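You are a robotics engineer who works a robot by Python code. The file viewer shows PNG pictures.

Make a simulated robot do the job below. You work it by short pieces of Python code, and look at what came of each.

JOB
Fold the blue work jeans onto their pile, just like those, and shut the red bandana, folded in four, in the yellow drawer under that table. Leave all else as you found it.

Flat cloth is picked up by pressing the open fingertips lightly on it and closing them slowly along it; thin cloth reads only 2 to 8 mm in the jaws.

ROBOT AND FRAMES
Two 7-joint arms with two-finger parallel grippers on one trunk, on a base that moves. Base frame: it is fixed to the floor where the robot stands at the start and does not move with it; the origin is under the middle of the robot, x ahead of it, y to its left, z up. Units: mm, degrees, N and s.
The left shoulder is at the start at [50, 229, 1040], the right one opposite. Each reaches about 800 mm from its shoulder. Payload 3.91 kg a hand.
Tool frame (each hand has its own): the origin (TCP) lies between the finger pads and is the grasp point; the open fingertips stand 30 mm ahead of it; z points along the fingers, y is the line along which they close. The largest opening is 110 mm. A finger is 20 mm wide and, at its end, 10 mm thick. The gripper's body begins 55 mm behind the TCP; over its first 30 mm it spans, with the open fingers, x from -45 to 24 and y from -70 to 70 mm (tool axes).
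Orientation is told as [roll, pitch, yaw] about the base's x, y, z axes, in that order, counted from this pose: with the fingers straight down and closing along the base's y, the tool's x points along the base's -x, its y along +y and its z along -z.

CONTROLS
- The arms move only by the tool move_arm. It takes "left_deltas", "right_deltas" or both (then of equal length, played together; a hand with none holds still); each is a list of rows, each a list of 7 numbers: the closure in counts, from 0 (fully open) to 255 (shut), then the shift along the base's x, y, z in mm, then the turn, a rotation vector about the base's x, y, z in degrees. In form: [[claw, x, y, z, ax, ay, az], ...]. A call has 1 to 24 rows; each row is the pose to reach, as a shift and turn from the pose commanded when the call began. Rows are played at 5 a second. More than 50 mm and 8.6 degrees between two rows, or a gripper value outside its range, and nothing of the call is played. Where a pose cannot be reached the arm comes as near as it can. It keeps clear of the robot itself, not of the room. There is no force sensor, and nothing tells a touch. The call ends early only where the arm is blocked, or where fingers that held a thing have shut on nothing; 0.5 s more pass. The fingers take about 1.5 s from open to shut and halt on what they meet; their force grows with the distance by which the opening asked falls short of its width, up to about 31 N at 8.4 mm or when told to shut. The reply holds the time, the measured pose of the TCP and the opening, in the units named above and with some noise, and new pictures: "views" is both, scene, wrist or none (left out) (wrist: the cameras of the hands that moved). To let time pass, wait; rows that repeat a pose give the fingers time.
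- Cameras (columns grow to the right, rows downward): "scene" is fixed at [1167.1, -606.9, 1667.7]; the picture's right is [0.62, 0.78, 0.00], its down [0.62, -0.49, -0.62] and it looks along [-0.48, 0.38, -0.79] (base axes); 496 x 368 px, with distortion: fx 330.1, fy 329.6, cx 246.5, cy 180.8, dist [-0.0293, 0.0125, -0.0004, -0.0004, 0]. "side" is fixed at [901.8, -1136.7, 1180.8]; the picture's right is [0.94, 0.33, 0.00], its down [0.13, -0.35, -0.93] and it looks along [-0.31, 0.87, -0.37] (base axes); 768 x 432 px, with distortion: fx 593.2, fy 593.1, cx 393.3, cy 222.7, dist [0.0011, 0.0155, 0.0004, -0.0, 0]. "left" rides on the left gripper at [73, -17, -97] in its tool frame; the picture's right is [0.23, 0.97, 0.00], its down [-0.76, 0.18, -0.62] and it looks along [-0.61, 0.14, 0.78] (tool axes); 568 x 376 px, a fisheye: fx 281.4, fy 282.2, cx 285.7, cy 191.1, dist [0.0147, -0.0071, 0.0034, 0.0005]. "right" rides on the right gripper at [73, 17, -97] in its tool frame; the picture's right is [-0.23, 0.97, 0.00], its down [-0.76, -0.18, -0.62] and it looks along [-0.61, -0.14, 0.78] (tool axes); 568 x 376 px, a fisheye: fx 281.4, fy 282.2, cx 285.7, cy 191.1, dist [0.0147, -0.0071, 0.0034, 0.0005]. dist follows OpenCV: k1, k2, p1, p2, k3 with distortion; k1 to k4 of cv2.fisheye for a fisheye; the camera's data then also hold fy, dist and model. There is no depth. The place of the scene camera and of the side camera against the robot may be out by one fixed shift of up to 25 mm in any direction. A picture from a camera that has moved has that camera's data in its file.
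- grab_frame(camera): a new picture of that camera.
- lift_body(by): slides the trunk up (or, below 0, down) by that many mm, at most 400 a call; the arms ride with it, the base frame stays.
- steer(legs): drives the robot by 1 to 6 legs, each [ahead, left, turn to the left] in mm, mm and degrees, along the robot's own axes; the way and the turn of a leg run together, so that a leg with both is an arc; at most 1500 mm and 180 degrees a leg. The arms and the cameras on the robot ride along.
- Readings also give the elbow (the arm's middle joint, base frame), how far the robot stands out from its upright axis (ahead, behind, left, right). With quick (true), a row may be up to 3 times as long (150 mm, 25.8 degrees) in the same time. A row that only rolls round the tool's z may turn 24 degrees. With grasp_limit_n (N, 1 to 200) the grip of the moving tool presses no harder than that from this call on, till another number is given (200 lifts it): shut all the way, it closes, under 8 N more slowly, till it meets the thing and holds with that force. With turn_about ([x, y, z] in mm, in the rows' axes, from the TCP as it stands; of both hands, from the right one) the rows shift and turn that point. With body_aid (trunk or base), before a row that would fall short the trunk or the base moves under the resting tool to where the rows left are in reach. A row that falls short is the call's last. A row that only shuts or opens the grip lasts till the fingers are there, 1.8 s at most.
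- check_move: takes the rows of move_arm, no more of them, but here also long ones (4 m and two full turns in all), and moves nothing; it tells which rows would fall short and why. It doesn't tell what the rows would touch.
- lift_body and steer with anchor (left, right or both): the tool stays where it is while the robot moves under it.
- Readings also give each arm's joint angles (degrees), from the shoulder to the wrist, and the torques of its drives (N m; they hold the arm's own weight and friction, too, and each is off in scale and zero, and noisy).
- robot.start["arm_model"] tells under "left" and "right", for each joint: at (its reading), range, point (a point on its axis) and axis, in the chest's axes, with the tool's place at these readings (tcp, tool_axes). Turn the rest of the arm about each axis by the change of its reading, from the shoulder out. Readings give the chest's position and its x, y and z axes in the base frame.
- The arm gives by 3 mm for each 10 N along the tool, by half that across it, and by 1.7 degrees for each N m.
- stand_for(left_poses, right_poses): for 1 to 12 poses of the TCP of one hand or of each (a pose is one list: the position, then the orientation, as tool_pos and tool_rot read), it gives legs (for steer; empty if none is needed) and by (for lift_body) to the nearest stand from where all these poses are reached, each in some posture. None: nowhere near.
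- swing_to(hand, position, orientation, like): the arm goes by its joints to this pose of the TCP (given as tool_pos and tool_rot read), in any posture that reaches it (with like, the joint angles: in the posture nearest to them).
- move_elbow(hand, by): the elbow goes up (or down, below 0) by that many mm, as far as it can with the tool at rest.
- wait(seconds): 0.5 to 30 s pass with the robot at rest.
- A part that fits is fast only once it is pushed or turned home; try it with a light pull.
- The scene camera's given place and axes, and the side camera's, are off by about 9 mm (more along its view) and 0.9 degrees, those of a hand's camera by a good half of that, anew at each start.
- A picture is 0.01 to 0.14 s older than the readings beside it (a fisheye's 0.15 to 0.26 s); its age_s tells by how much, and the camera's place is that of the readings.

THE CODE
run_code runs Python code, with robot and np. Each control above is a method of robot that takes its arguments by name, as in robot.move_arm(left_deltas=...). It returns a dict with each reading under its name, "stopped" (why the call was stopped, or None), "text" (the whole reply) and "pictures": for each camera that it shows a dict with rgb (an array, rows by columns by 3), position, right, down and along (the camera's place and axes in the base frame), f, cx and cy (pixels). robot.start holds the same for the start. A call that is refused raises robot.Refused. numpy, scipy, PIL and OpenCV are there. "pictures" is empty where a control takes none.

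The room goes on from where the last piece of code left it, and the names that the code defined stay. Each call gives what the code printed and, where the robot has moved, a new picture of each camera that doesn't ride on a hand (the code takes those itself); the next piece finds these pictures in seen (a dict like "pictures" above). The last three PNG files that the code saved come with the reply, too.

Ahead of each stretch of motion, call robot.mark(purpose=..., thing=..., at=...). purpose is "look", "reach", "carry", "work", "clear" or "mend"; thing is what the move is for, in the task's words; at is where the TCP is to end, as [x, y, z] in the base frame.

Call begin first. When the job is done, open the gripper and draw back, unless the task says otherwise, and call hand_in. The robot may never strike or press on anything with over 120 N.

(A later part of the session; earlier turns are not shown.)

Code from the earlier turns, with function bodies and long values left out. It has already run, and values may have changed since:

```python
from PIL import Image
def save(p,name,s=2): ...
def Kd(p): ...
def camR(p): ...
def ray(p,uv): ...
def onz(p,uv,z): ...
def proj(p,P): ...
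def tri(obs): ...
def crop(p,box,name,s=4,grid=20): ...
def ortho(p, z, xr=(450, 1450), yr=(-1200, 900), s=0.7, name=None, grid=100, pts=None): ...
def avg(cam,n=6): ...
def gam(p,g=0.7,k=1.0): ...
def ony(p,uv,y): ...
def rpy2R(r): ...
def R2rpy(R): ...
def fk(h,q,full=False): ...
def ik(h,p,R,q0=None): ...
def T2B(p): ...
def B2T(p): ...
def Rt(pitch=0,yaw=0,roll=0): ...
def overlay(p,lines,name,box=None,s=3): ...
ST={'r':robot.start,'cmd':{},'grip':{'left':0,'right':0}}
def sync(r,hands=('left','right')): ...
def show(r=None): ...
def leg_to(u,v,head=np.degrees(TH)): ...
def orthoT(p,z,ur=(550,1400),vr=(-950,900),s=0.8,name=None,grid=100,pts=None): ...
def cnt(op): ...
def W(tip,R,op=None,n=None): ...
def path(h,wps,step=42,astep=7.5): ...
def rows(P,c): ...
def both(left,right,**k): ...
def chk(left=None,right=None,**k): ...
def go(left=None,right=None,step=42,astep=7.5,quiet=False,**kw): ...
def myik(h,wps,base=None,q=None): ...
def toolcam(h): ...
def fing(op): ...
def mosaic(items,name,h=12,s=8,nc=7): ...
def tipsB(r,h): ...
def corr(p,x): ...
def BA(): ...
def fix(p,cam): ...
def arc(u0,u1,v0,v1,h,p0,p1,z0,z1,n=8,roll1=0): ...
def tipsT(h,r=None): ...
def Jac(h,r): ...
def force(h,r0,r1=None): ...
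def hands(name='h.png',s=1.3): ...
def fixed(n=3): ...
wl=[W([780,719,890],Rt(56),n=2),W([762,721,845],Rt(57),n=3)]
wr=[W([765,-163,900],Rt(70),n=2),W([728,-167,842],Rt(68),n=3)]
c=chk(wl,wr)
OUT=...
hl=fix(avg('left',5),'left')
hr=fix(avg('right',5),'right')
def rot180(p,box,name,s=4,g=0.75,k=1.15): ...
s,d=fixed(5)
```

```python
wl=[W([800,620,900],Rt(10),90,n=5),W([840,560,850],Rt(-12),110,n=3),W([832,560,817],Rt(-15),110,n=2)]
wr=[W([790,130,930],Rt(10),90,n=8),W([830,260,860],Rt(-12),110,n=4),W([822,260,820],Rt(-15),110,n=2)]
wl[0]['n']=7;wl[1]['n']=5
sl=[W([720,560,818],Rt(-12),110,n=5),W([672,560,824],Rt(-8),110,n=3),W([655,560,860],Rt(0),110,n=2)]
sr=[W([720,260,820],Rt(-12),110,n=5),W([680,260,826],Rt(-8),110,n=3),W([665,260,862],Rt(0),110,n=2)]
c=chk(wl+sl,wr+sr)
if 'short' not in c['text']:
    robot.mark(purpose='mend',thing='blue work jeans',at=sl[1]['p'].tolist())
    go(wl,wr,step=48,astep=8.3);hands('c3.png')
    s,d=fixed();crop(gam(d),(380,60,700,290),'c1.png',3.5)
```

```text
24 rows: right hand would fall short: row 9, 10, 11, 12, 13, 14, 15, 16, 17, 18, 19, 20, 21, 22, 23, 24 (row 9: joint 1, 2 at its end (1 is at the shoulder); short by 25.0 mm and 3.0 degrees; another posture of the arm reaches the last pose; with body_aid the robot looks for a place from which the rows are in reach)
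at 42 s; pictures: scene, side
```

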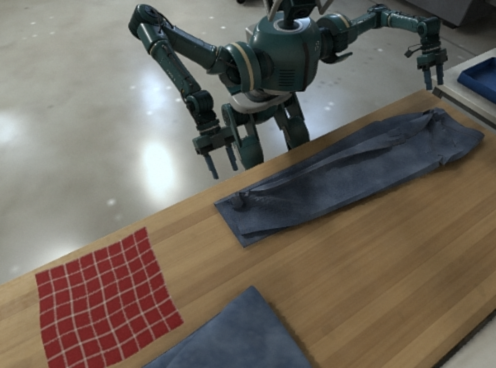

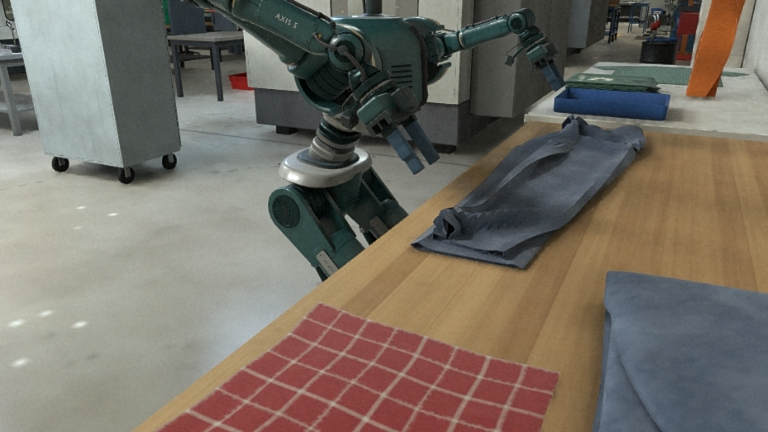

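```python
def swing(h,w,like):
    r=ST['r'];C=np.array(r['chest axes']);c=np.array(r['chest position'])
    q,e=ik(h,C.T@(w['p']-c),C.T@w['R'],like);print('swing q',q.round(),round(e,1))
    assert e<2
    r=robot.swing_to(hand=h,position=w['p'].tolist(),orientation=R2rpy(w['R']).tolist(),like=q.tolist())
    ST['r']=r;ST['cmd'][h]=(w['p'],w['R'])
    if r['stopped']: print('!!',r['stopped']);sync(r,[h])
    return r
robot.mark(purpose='mend',thing='blue work jeans',at=sl[1]['p'].tolist())
swing('right',W([815,230,925],Rt(0)),[105,50,-90,90,90,-95,45]);show()
wl=[W([800,620,900],Rt(10),90,n=4),W([840,560,850],Rt(-12),110,n=3),W([832,560,817],Rt(-15),110,n=2)]
wr=[W([830,260,860],Rt(-12),110,n=7),W([822,260,820],Rt(-15),110,n=2)]
c=chk(wl+sl,wr+sr)
if 'short' not in c['text']:
    go(wl,wr);hands('c3.png')
    s,d=fixed();crop(gam(d),(380,60,700,290),'c1.png',3.5)
```

```text
swing q [104.  33. -90.  94. 102. -97.  74.] 0.0
t 46.1 stopped None base [324.4 253.2] -6.0 chest z 1039.9
  left T [692.1 724.5 954.2] tip [709.3 724.4 929.7] err [-0.7  0.5 -0.4] open 54.5 q [103.0, 108.0, -86.0, 123.0, 86.0, -72.0, 17.0] tau [1.55, -2.62, 5.65, -0.38, -0.17, 0.44, -0.09]
  right T [815.4 230.  955.6] tip [815.4 230.  925.6] err [0.4 0.  0.6] open 54.3 q [111.0, 14.0, -102.0, 79.0, 112.0, -88.0, 63.0] tau [14.96, 0.29, 5.42, -1.55, 0.0, -0.15, -0.03]
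19 rows: every row is in reach
t 48.4 stopped None base [324.4 253.2] -6.0 chest z 1039.7
  left T [839.  559.9 845.8] tip [831.2 559.8 816.8] err [-0.7 -0.1 -0.2] open 110.0 q [91.0, 43.0, -93.0, 71.0, 98.0, -101.0, 29.0] tau [13.73, -0.23, 5.24, 0.15, 0.08, -0.26, -0.03]
  right T [830.  260.1 849.1] tip [822.3 260.  820.1] err [0.2 0.1 0.1] open 110.0 q [97.0, 2.0, -104.0, 58.0, 115.0, -91.0, 53.0] tau [16.91, -0.02, 5.06, 0.18, 0.25, -0.21, 0.03]
at 48 s; pictures: scene, side, c3.png, c1.png
```

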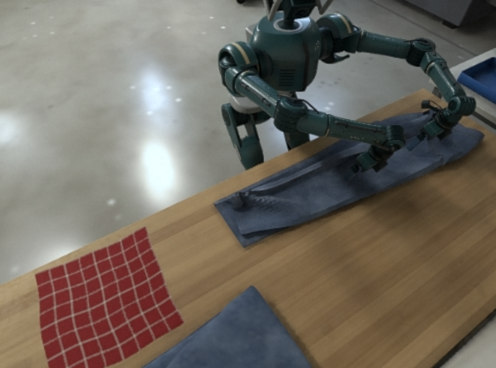

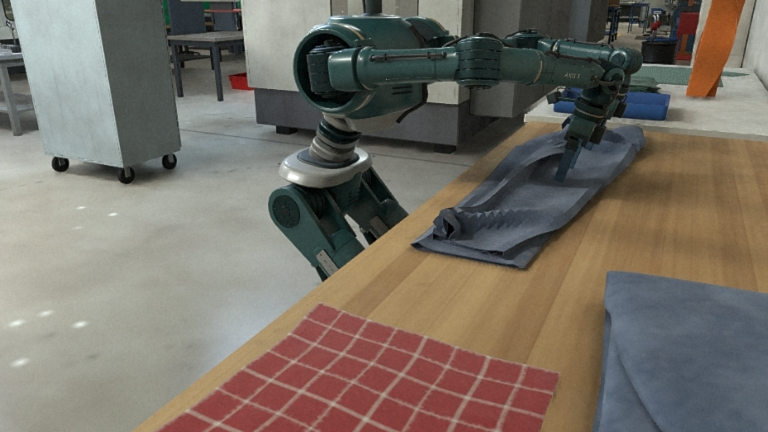

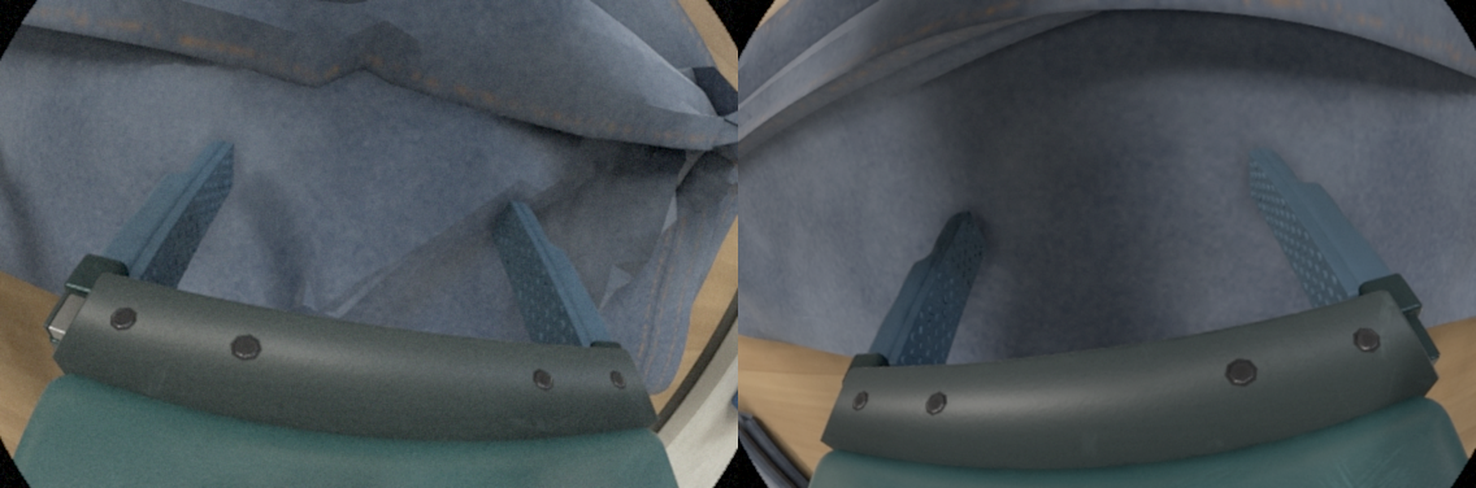

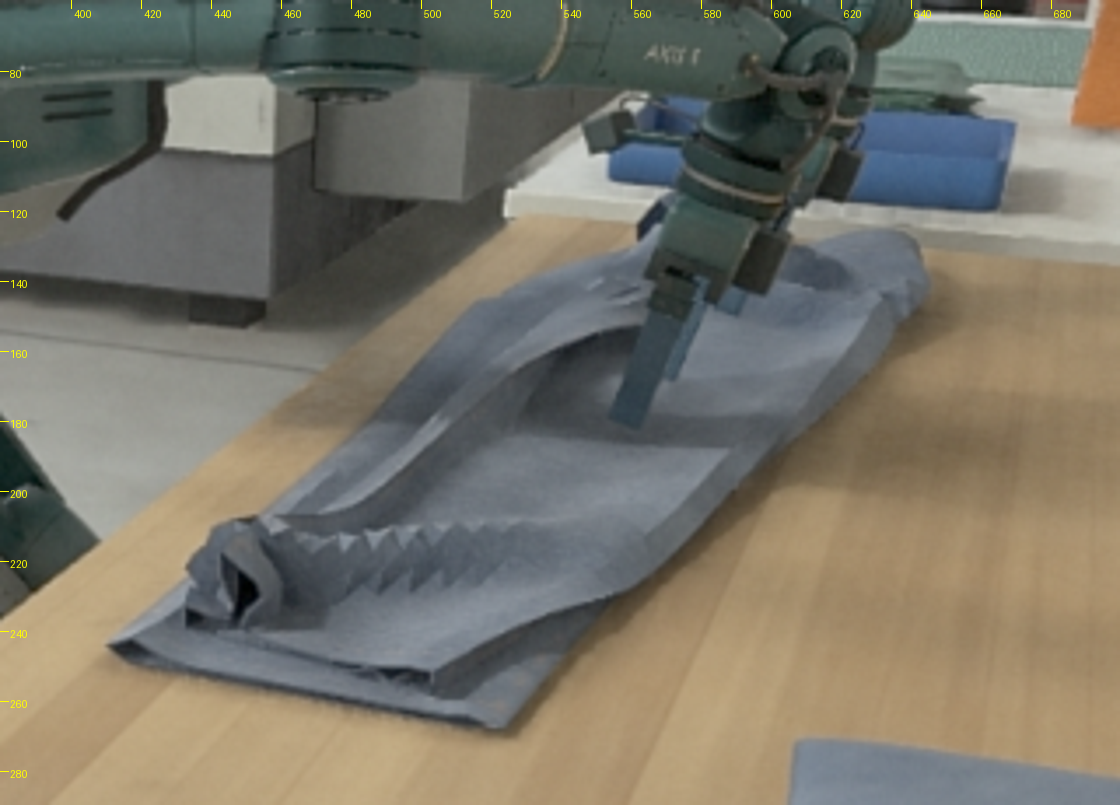

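```python
sl=[W([800,560,815],Rt(-15),110,n=2),W([720,560,816],Rt(-14),110,n=4),W([685,560,820],Rt(-12),110,n=2)]
sr=[W([795,260,819],Rt(-15),110,n=2),W([725,260,820],Rt(-14),110,n=4),W([690,260,823],Rt(-12),110,n=2)]
go(sl,sr);hands('c3.png')
s,d=fixed();crop(gam(d),(380,60,700,290),'c1.png',3.5);orthoT(gam(s),815,ur=(550,1050),vr=(-300,900),s=1.2,name='c2.png',pts=OUT)
```

```text
t 50.5 stopped None base [324.4 253.2] -6.0 chest z 1039.6
  left T [690.6 559.8 849.6] tip [684.4 559.7 820.3] err [-0.6 -0.2  0.3] open 110.0 q [91.0, 68.0, -92.0, 115.0, 99.0, -97.0, 47.0] tau [7.64, -0.42, 5.58, 0.39, 0.21, -0.29, -0.06]
  right T [697.1 259.9 852.1] tip [690.8 259.9 822.8] err [ 0.8 -0.1 -0.2] open 110.0 q [103.0, 14.0, -105.0, 98.0, 113.0, -78.0, 80.0] tau [12.62, -0.63, 6.18, -0.51, 0.43, -0.18, -0.07]
at 51 s; pictures: scene, side, c3.png, c1.png, c2.png
```

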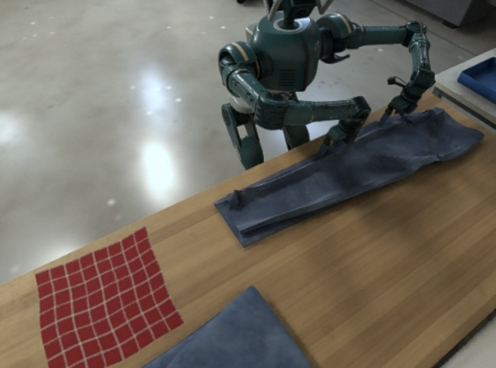

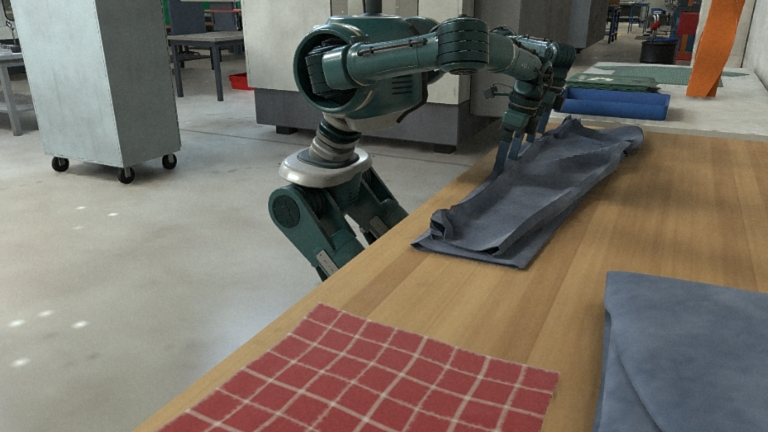

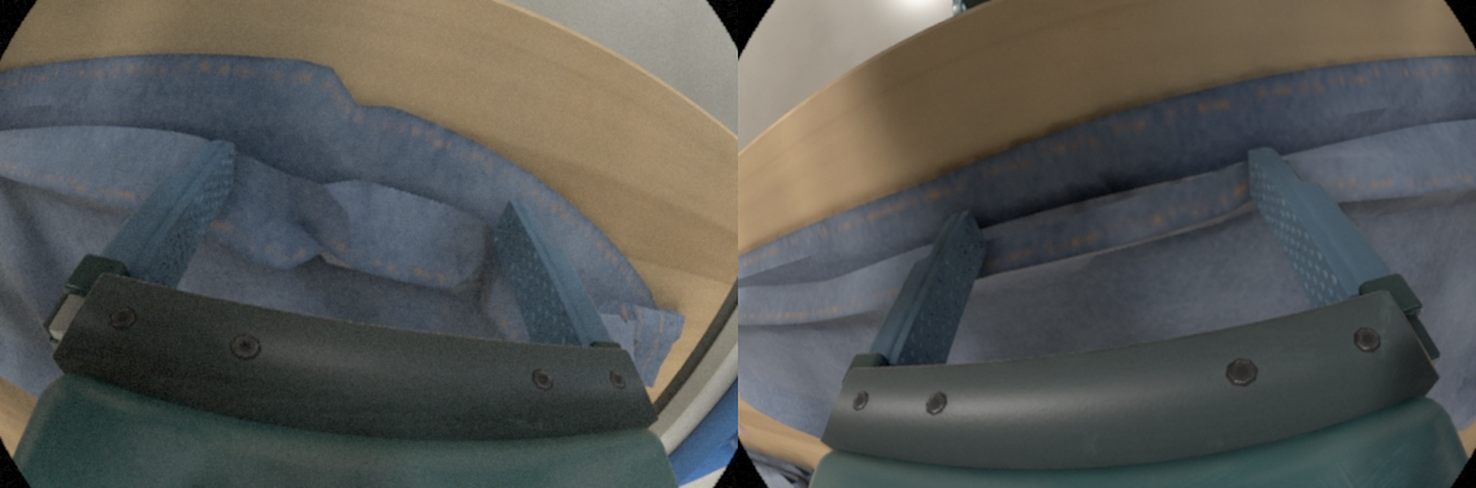

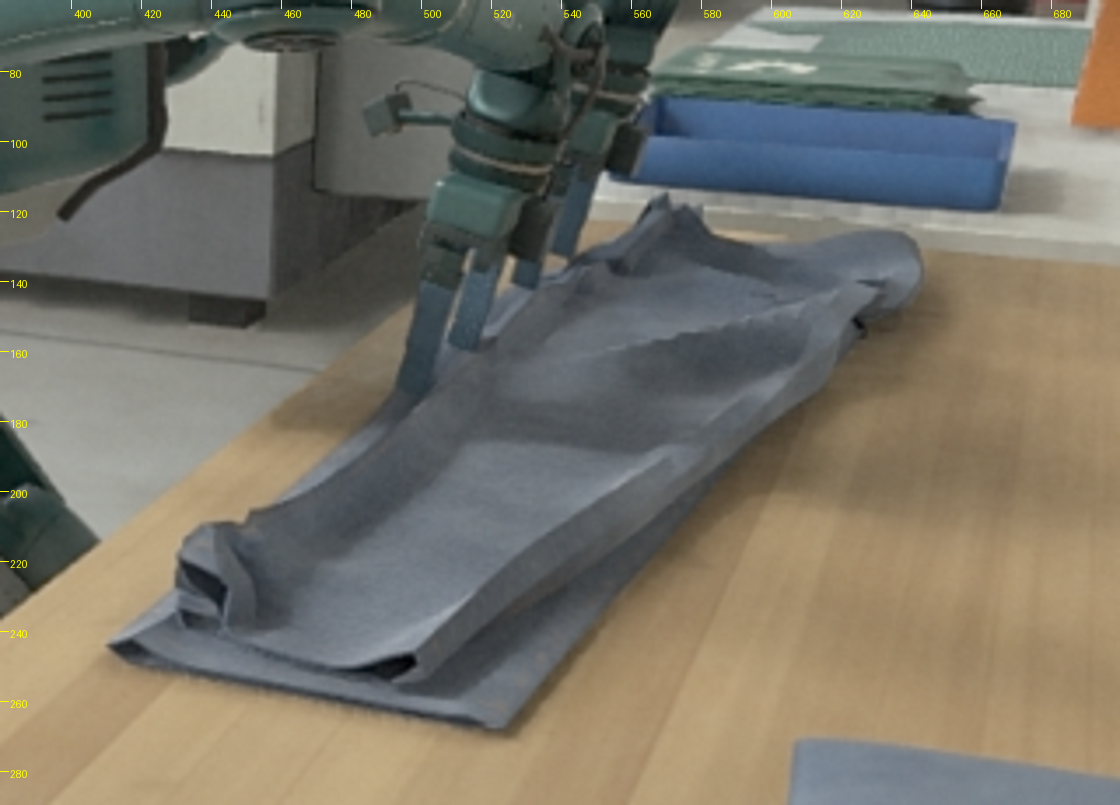

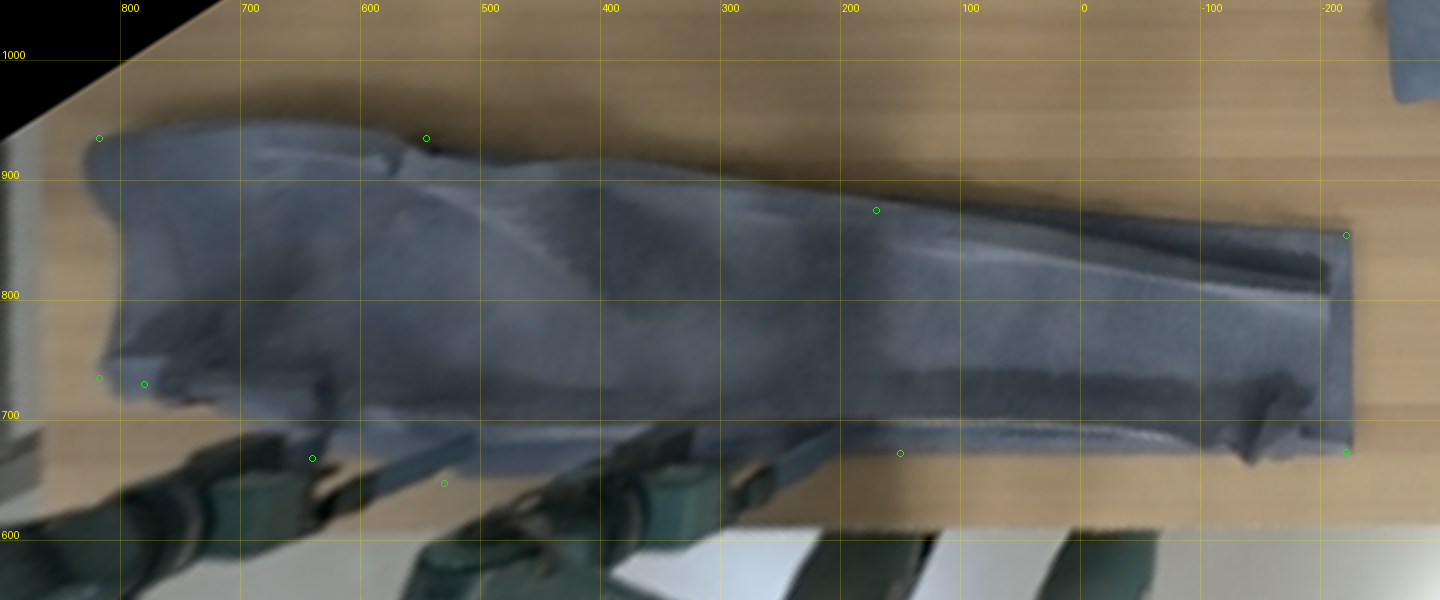

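```python
sl=[W([660,560,818],Rt(-10),110,n=2),W([640,560,830],Rt(-8),110,n=1),W([650,620,890],Rt(0),80,n=3),W([690,750,910],Rt(5),60,n=4)]
sr=[W([668,260,821],Rt(-10),110,n=2),W([648,260,833],Rt(-8),110,n=1),W([650,200,890],Rt(0),80,n=3),W([690,-160,920],Rt(5),60,n=9)]
c=chk(sl,sr)
if 'short' not in c['text']:
    go(sl,sr);hl,hr=hands('c3.png')
    s,d=fixed();crop(gam(d),(380,60,700,290),'c1.png',3.5);orthoT(gam(s),815,ur=(550,1050),vr=(-300,900),s=1.2,name='c2.png',pts=OUT)
```

```text
15 rows: every row is in reach
t 54.7 stopped None base [324.4 253.2] -6.0 chest z 1039.0
  left T [687.8 749.5 940. ] tip [690.4 749.5 910.1] err [ 0.5 -0.5  0.1] open 60.3 q [98.0, 91.0, -82.0, 104.0, 93.0, -102.0, 13.0] tau [4.82, -2.81, 5.68, -0.53, -0.06, 0.04, -0.09]
  right T [ 687.7 -159.8  950.1] tip [ 690.3 -159.8  920.2] err [0.3 0.2 0.2] open 60.0 q [119.0, 87.0, -101.0, 115.0, 97.0, -102.0, 28.0] tau [5.79, -4.86, 5.93, 0.67, 0.05, 0.08, 0.04]
at 55 s; pictures: scene, side, c3.png, c1.png, c2.png
```

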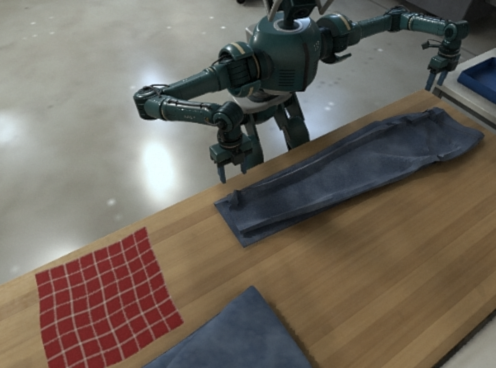

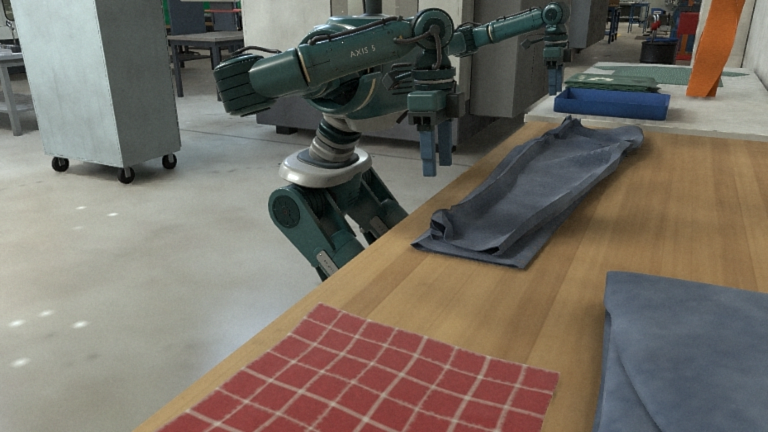

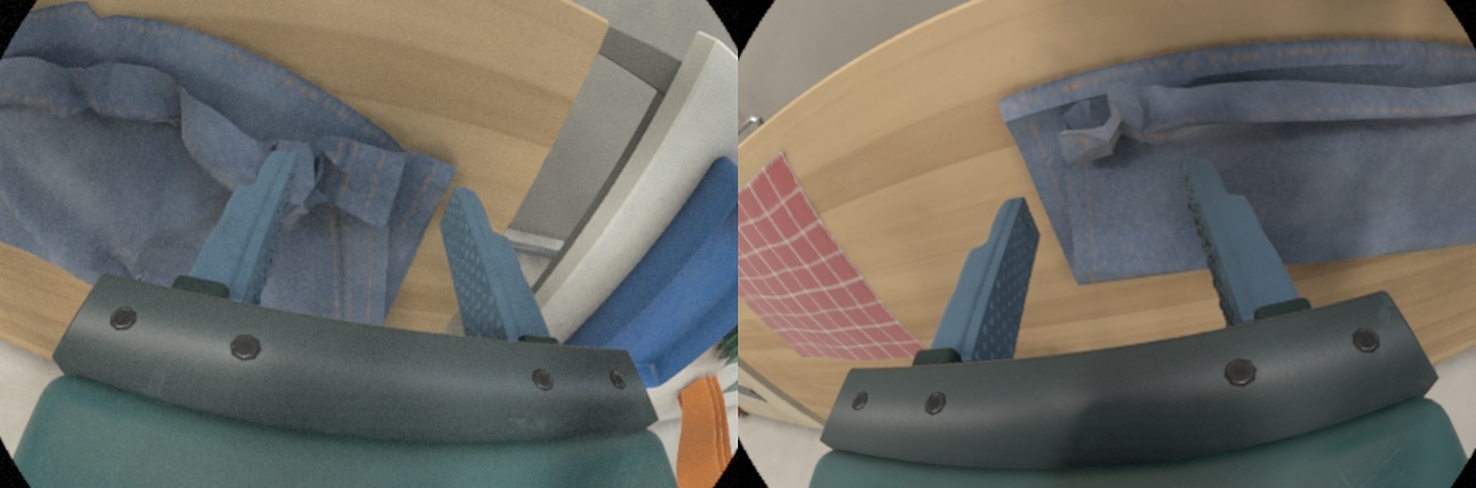

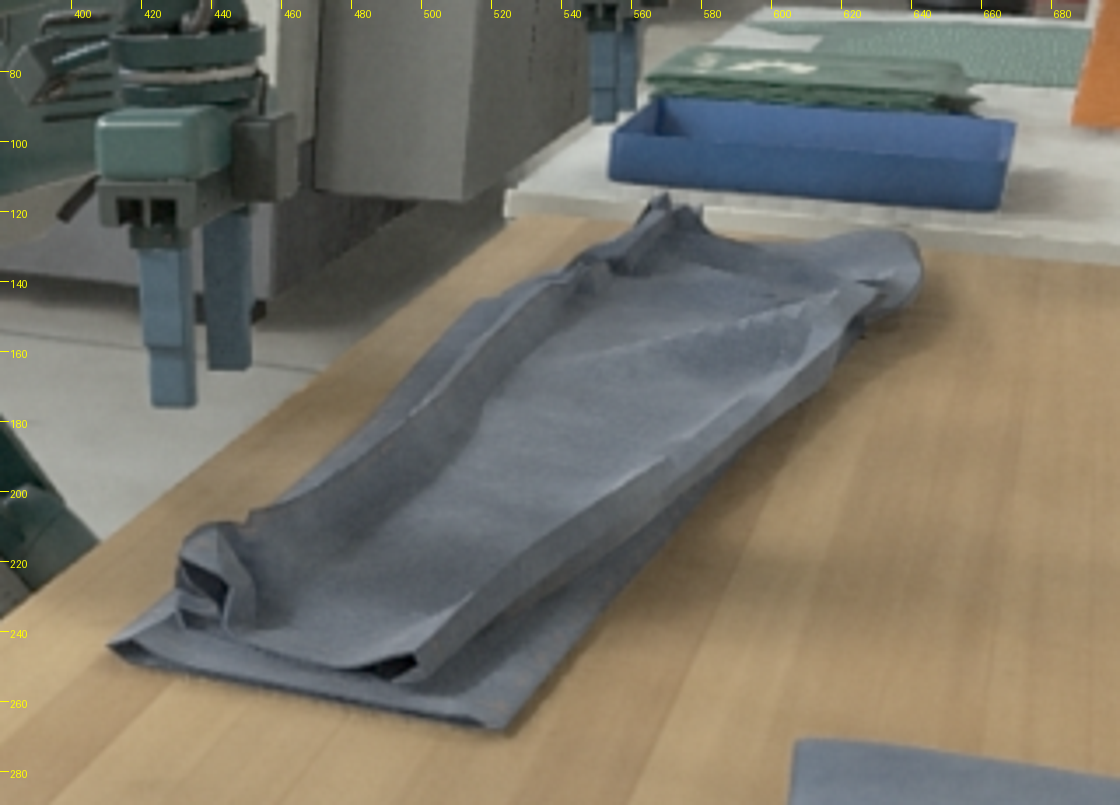

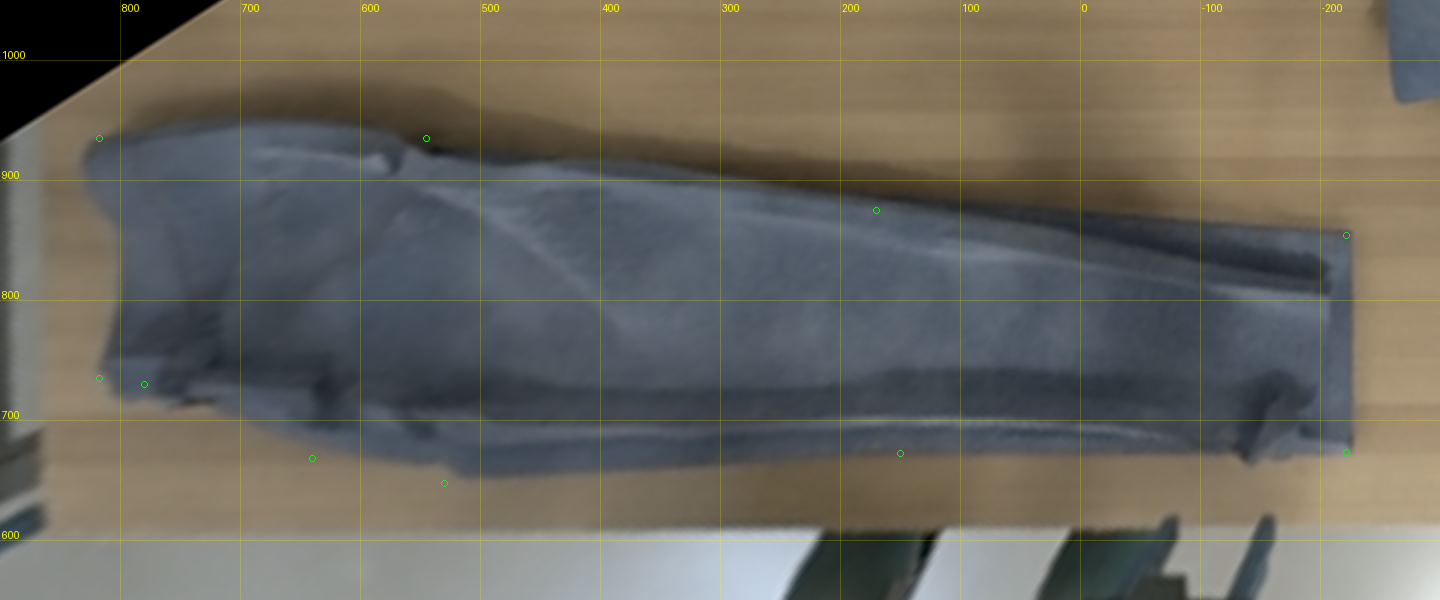

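```python
hl2=fix(avg('left',5),'left');hr2=fix(avg('right',5),'right');s,d=fixed(5)
crop(gam(hl2,0.7,1.2),(100,60,370,260),'c1.png',5);crop(gam(hr2,0.7,1.2),(190,30,400,230),'c2.png',5)
crop(gam(d,0.7,1.2),(400,190,540,280),'c3.png',9,10)
```

```text
at 55 s; pictures: c1.png, c2.png, c3.png
```

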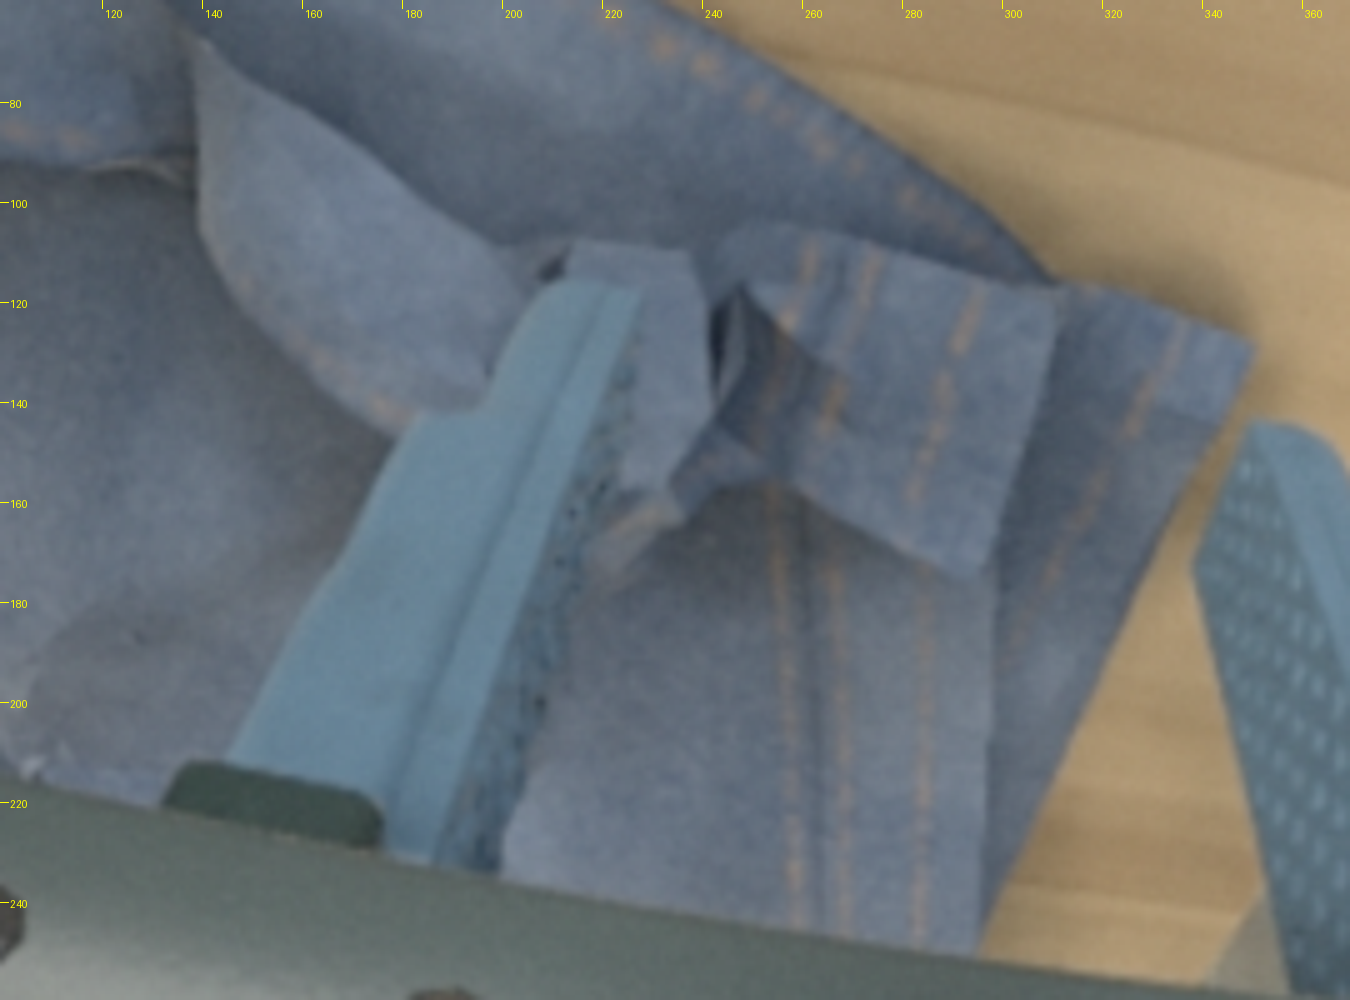

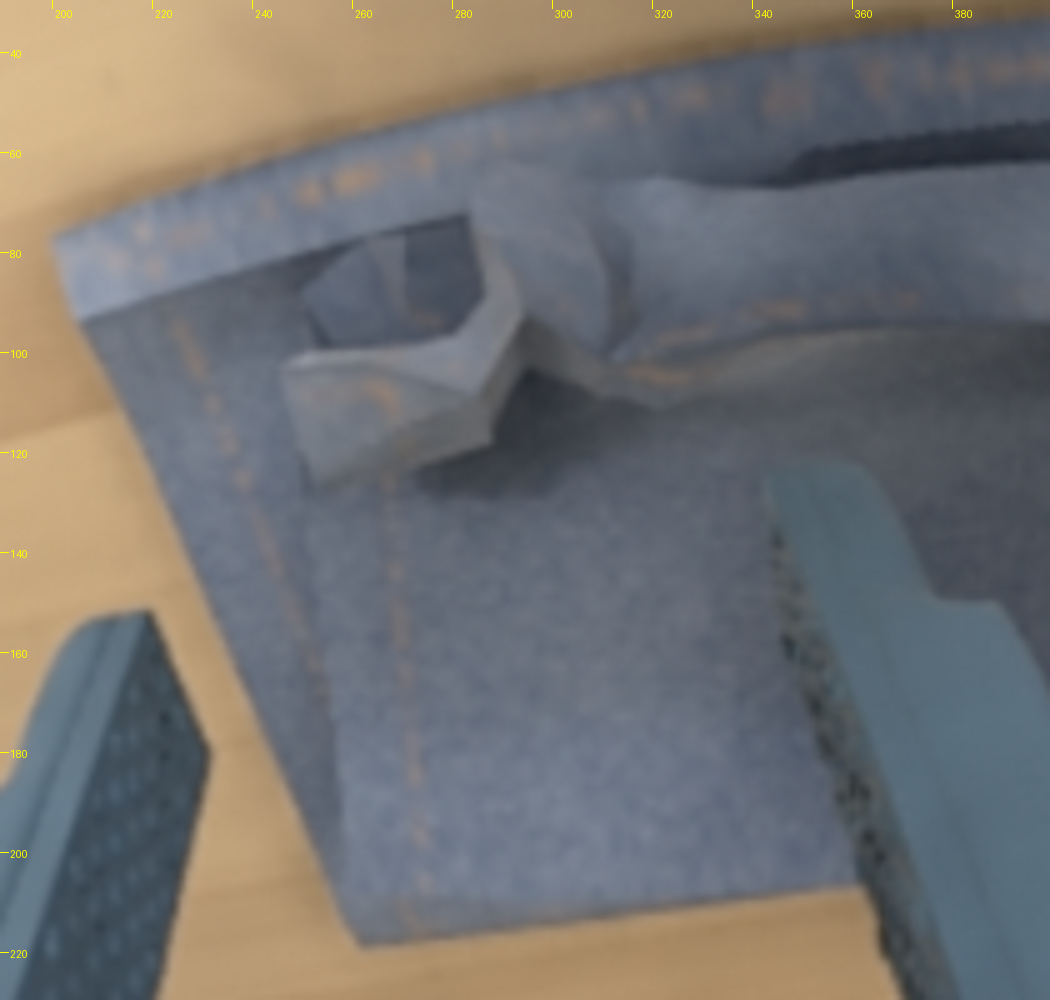

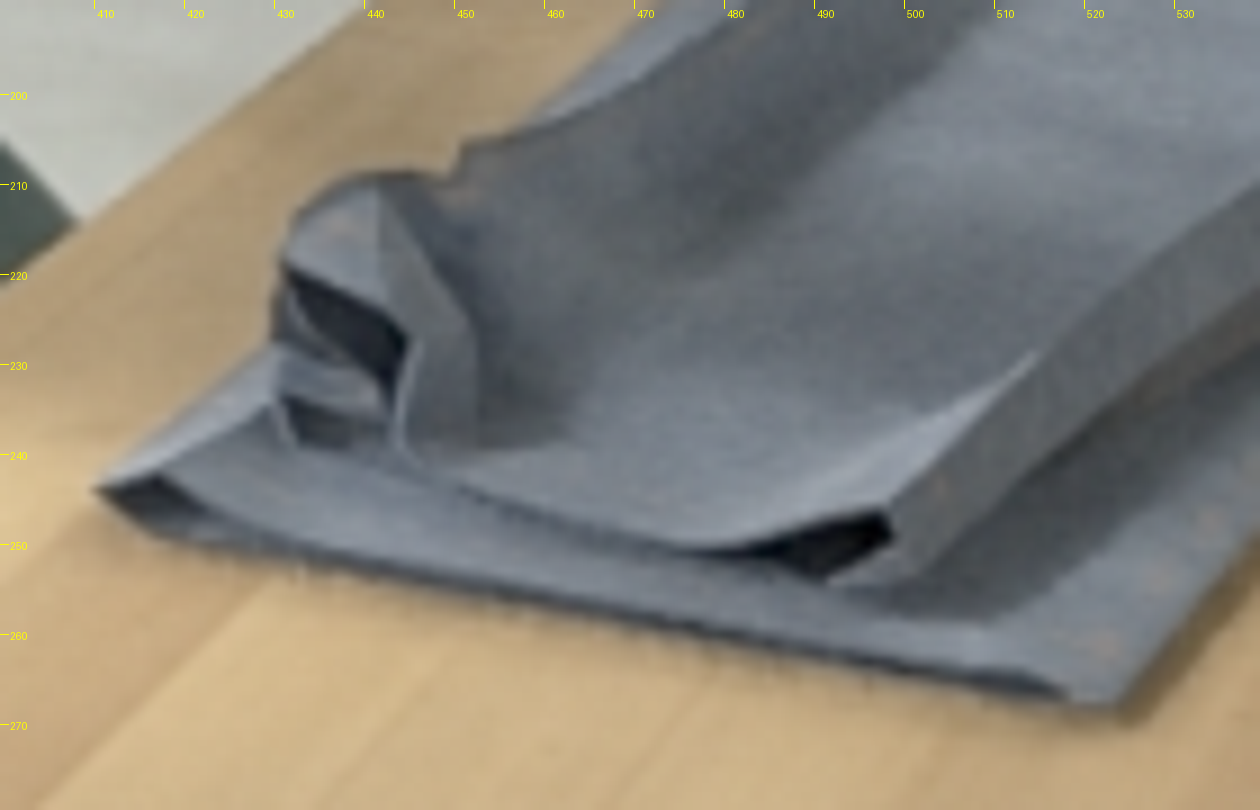

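```python
for n,o in [('hem flap top',[(hr2,(247,102)),(d,(431,219))]),('hem flap bottom',[(hr2,(253,127)),(d,(443.5,239))]),('hem mid',[(hr2,(284,107)),(d,(441.5,223))]),('hem low',[(hr2,(250,89)),(d,(430,234))]),('hem inner',[(hr2,(262,219)),(d,(524,267))])]:
    X,e=tri(o);print(n,B2T(X).round(),e)
ls=[]
for uv,c in (((295,175),(255,0,0)),((311,117),(0,255,0)),((249,116),(0,255,255)),((350,129),(255,255,0))):
    ls.append(([onz(hl2,uv,z) for z in (810,830,850,870)],c))
    for z in (810,830,850): ls.append(([onz(hl2,uv,z)],c))
    print(uv,[B2T(onz(hl2,uv,z)).round().tolist() for z in (810,830,850)])
overlay(gam(s,0.7,1.2),ls,'c1.png',(410,95,490,155),14);overlay(gam(d,0.7,1.2),ls,'c2.png',(540,100,620,150),14)
```

```text
hem flap top [ 691. -187.  843.] [0.8, 0.8]
hem flap bottom [ 721. -196.  819.] [3.5, 3.5]
hem mid [ 704. -163.  832.] [2.6, 2.6]
hem low [ 690. -187.  817.] [0.3, 0.3]
hem inner [ 857. -225.  807.] [1.1, 1.1]
(295, 175) [[792.0, 780.0, 810.0], [775.0, 775.0, 830.0], [758.0, 771.0, 850.0]]
(311, 117) [[723.0, 777.0, 810.0], [712.0, 773.0, 830.0], [702.0, 769.0, 850.0]]
(249, 116) [[734.0, 724.0, 810.0], [723.0, 724.0, 830.0], [711.0, 725.0, 850.0]]
(350, 129) [[726.0, 815.0, 810.0], [715.0, 808.0, 830.0], [704.0, 800.0, 850.0]]
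at 55 s; pictures: c1.png, c2.png
```

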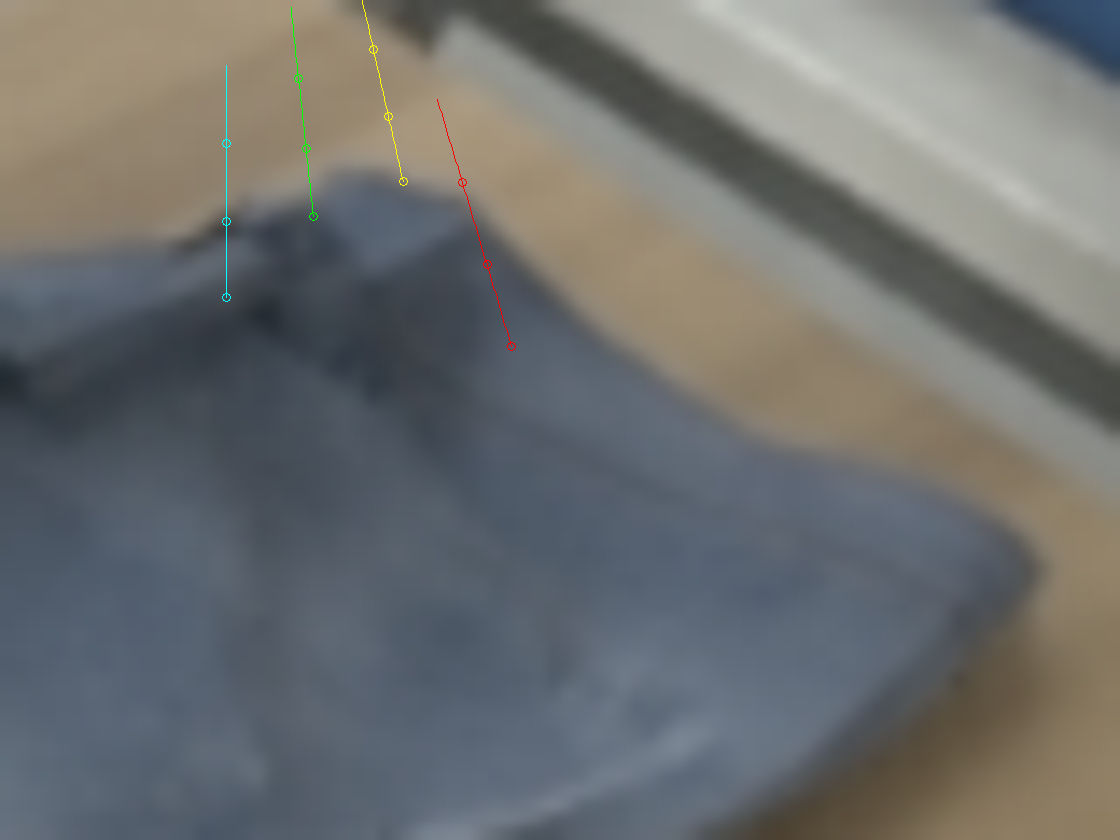

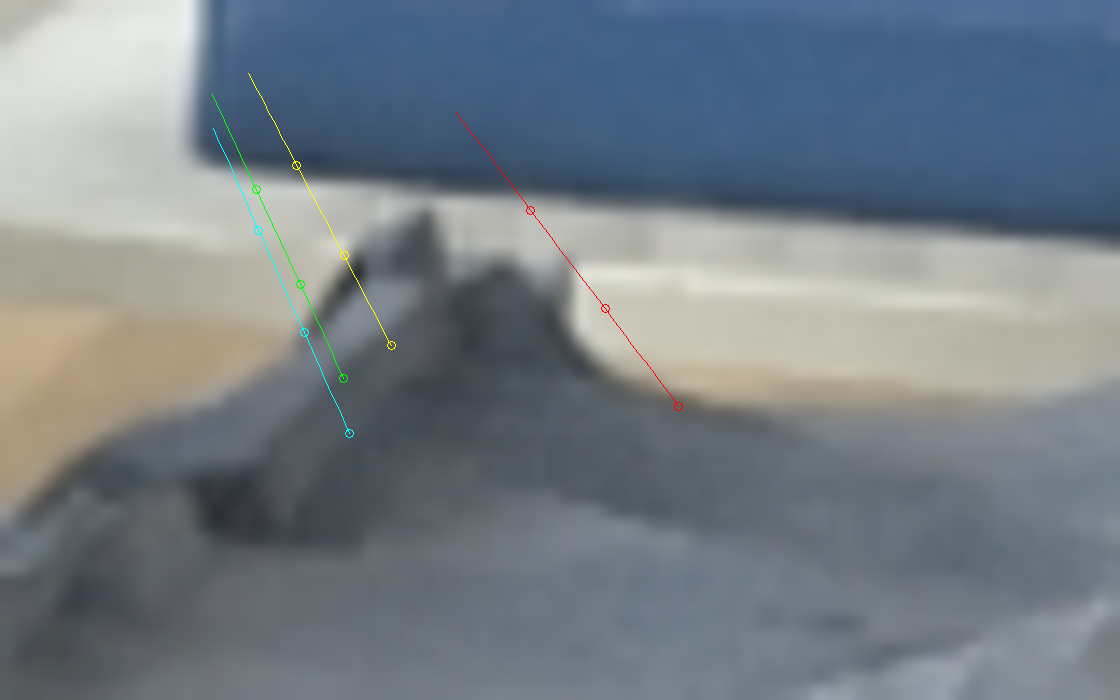

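```python
wl=[W([750,762,872],Rt(0,-90),74,n=11),W([750,762,821],Rt(0,-90),74,n=3)]
wr=[W([708,-186,872],Rt(0,90),64,n=11),W([708,-186,823],Rt(0,90),64,n=3)]
c=chk(wl+[W([730,800,835],Rt(45,-90))],wr+[W([680,-215,835],Rt(45,90))])
if 'short' not in c['text']:
    robot.mark(purpose='mend',thing='blue work jeans',at=wr[1]['p'].tolist())
    go(wl,wr);hl,hr=hands('c3.png',1.4)
    s,d=fixed();crop(gam(d),(380,60,700,290),'c1.png',3.5)
```

```text
21 rows: every row is in reach
t 57.9 stopped None base [324.4 253.2] -6.0 chest z 1042.7
  left T [749.8 762.  850.6] tip [749.8 762.1 820.6] err [-0.2  0.  -0.4] open 74.6 q [86.0, 80.0, -86.0, 88.0, 89.0, -90.0, -82.0] tau [7.77, 0.71, 5.83, 0.42, -0.07, -0.07, -0.06]
  right T [ 708.5 -185.6  853. ] tip [ 708.4 -185.7  823. ] err [0.5 0.4 0. ] open 62.9 q [103.0, 85.0, -104.0, 107.0, 91.0, -89.0, -68.0] tau [6.58, -2.02, 6.05, 0.93, -0.01, 0.03, 0.09]
at 58 s; pictures: scene, side, c3.png, c1.png
```

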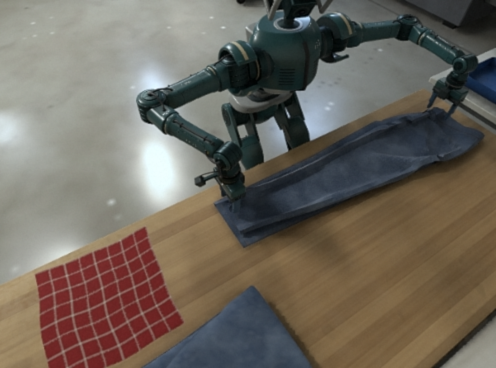

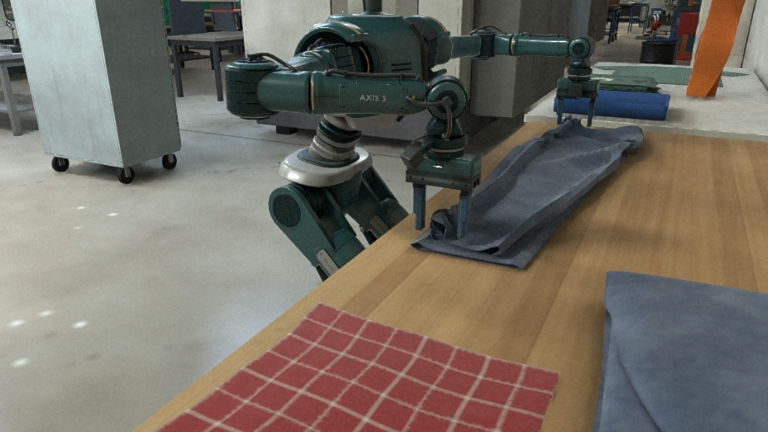

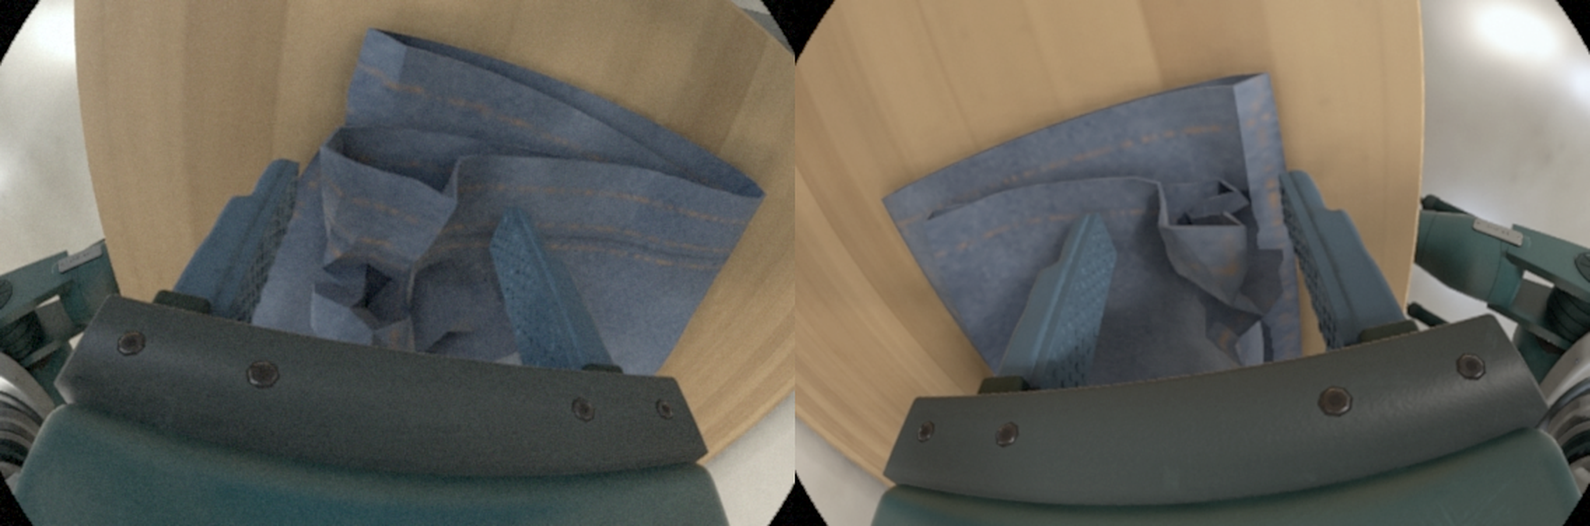

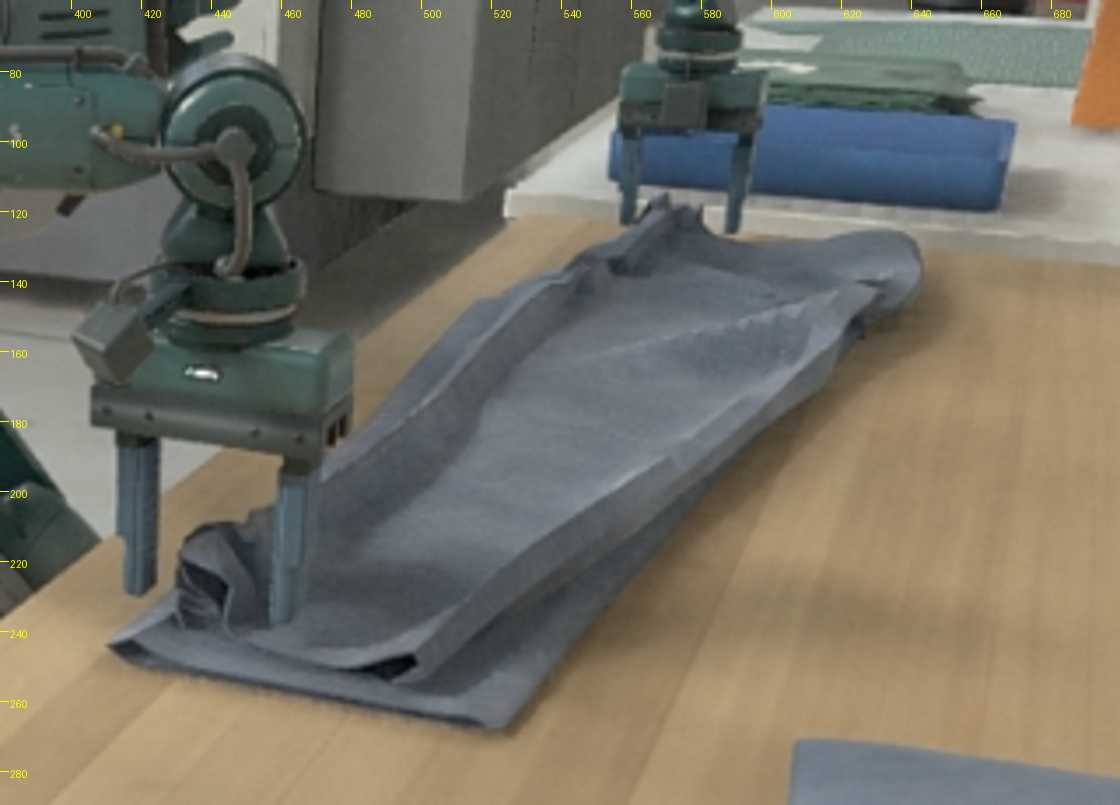

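```python
go([W([734,765,823],Rt(0,-90),0,n=7),W([734,765,823],Rt(0,-90),0,n=1)],[W([703,-186,824],Rt(0,90),0,n=7),W([703,-186,824],Rt(0,90),0,n=1)])
r4=ST['r']
if min(r4['left_opening'],r4['right_opening'])>2:
    go([W([732,780,836],Rt(15,-90),n=3),W([730,800,836],Rt(30,-90),n=3)],[W([698,-198,836],Rt(15,90),n=3),W([692,-212,836],Rt(30,90),n=3)])
    print(force('left',r4),force('right',r4))
hl,hr=hands('c3.png',1.4)
s,d=fixed();crop(gam(d),(380,60,700,290),'c1.png',3.5);orthoT(gam(s),815,ur=(550,1050),vr=(-300,900),s=1.2,name='c2.png',pts=OUT)
```

```text
t 59.6 stopped None base [324.4 253.2] -6.0 chest z 1042.7
  left T [734.6 764.3 852.5] tip [734.7 764.5 822.5] err [ 0.6 -0.7 -0.5] open 4.7 q [86.0, 82.0, -85.0, 91.0, 89.0, -90.0, -81.0] tau [6.75, 1.07, 6.1, -0.01, -0.04, -0.23, -0.14]
  right T [ 703.4 -185.7  853.6] tip [ 703.4 -185.8  823.6] err [ 0.4  0.3 -0.4] open 3.3 q [103.0, 86.0, -104.0, 108.0, 90.0, -89.0, -67.0] tau [6.82, -2.86, 6.11, 0.67, 0.09, -0.07, 0.02]
t 61.3 stopped None base [324.5 253.2] -6.0 chest z 1042.9
  left T [715.7 799.2 862.3] tip [730.7 799.2 836.3] err [ 0.7 -0.8  0.3] open 4.6 q [84.0, 104.0, -88.0, 106.0, 89.0, -56.0, -88.0] tau [2.39, 1.52, 6.45, -1.02, -0.36, 0.32, -0.06]
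  right T [ 677.7 -211.6  861.7] tip [ 692.7 -211.5  835.7] err [ 0.7  0.4 -0.3] open 3.3 q [106.0, 111.0, -105.0, 126.0, 77.0, -64.0, -73.0] tau [1.99, -2.51, 5.85, 1.37, -0.41, 0.34, -0.05]
[-1.7 -3.   5.5] [ 1.8 -0.7  5.3]
at 61 s; pictures: scene, side, c3.png, c1.png, c2.png
```

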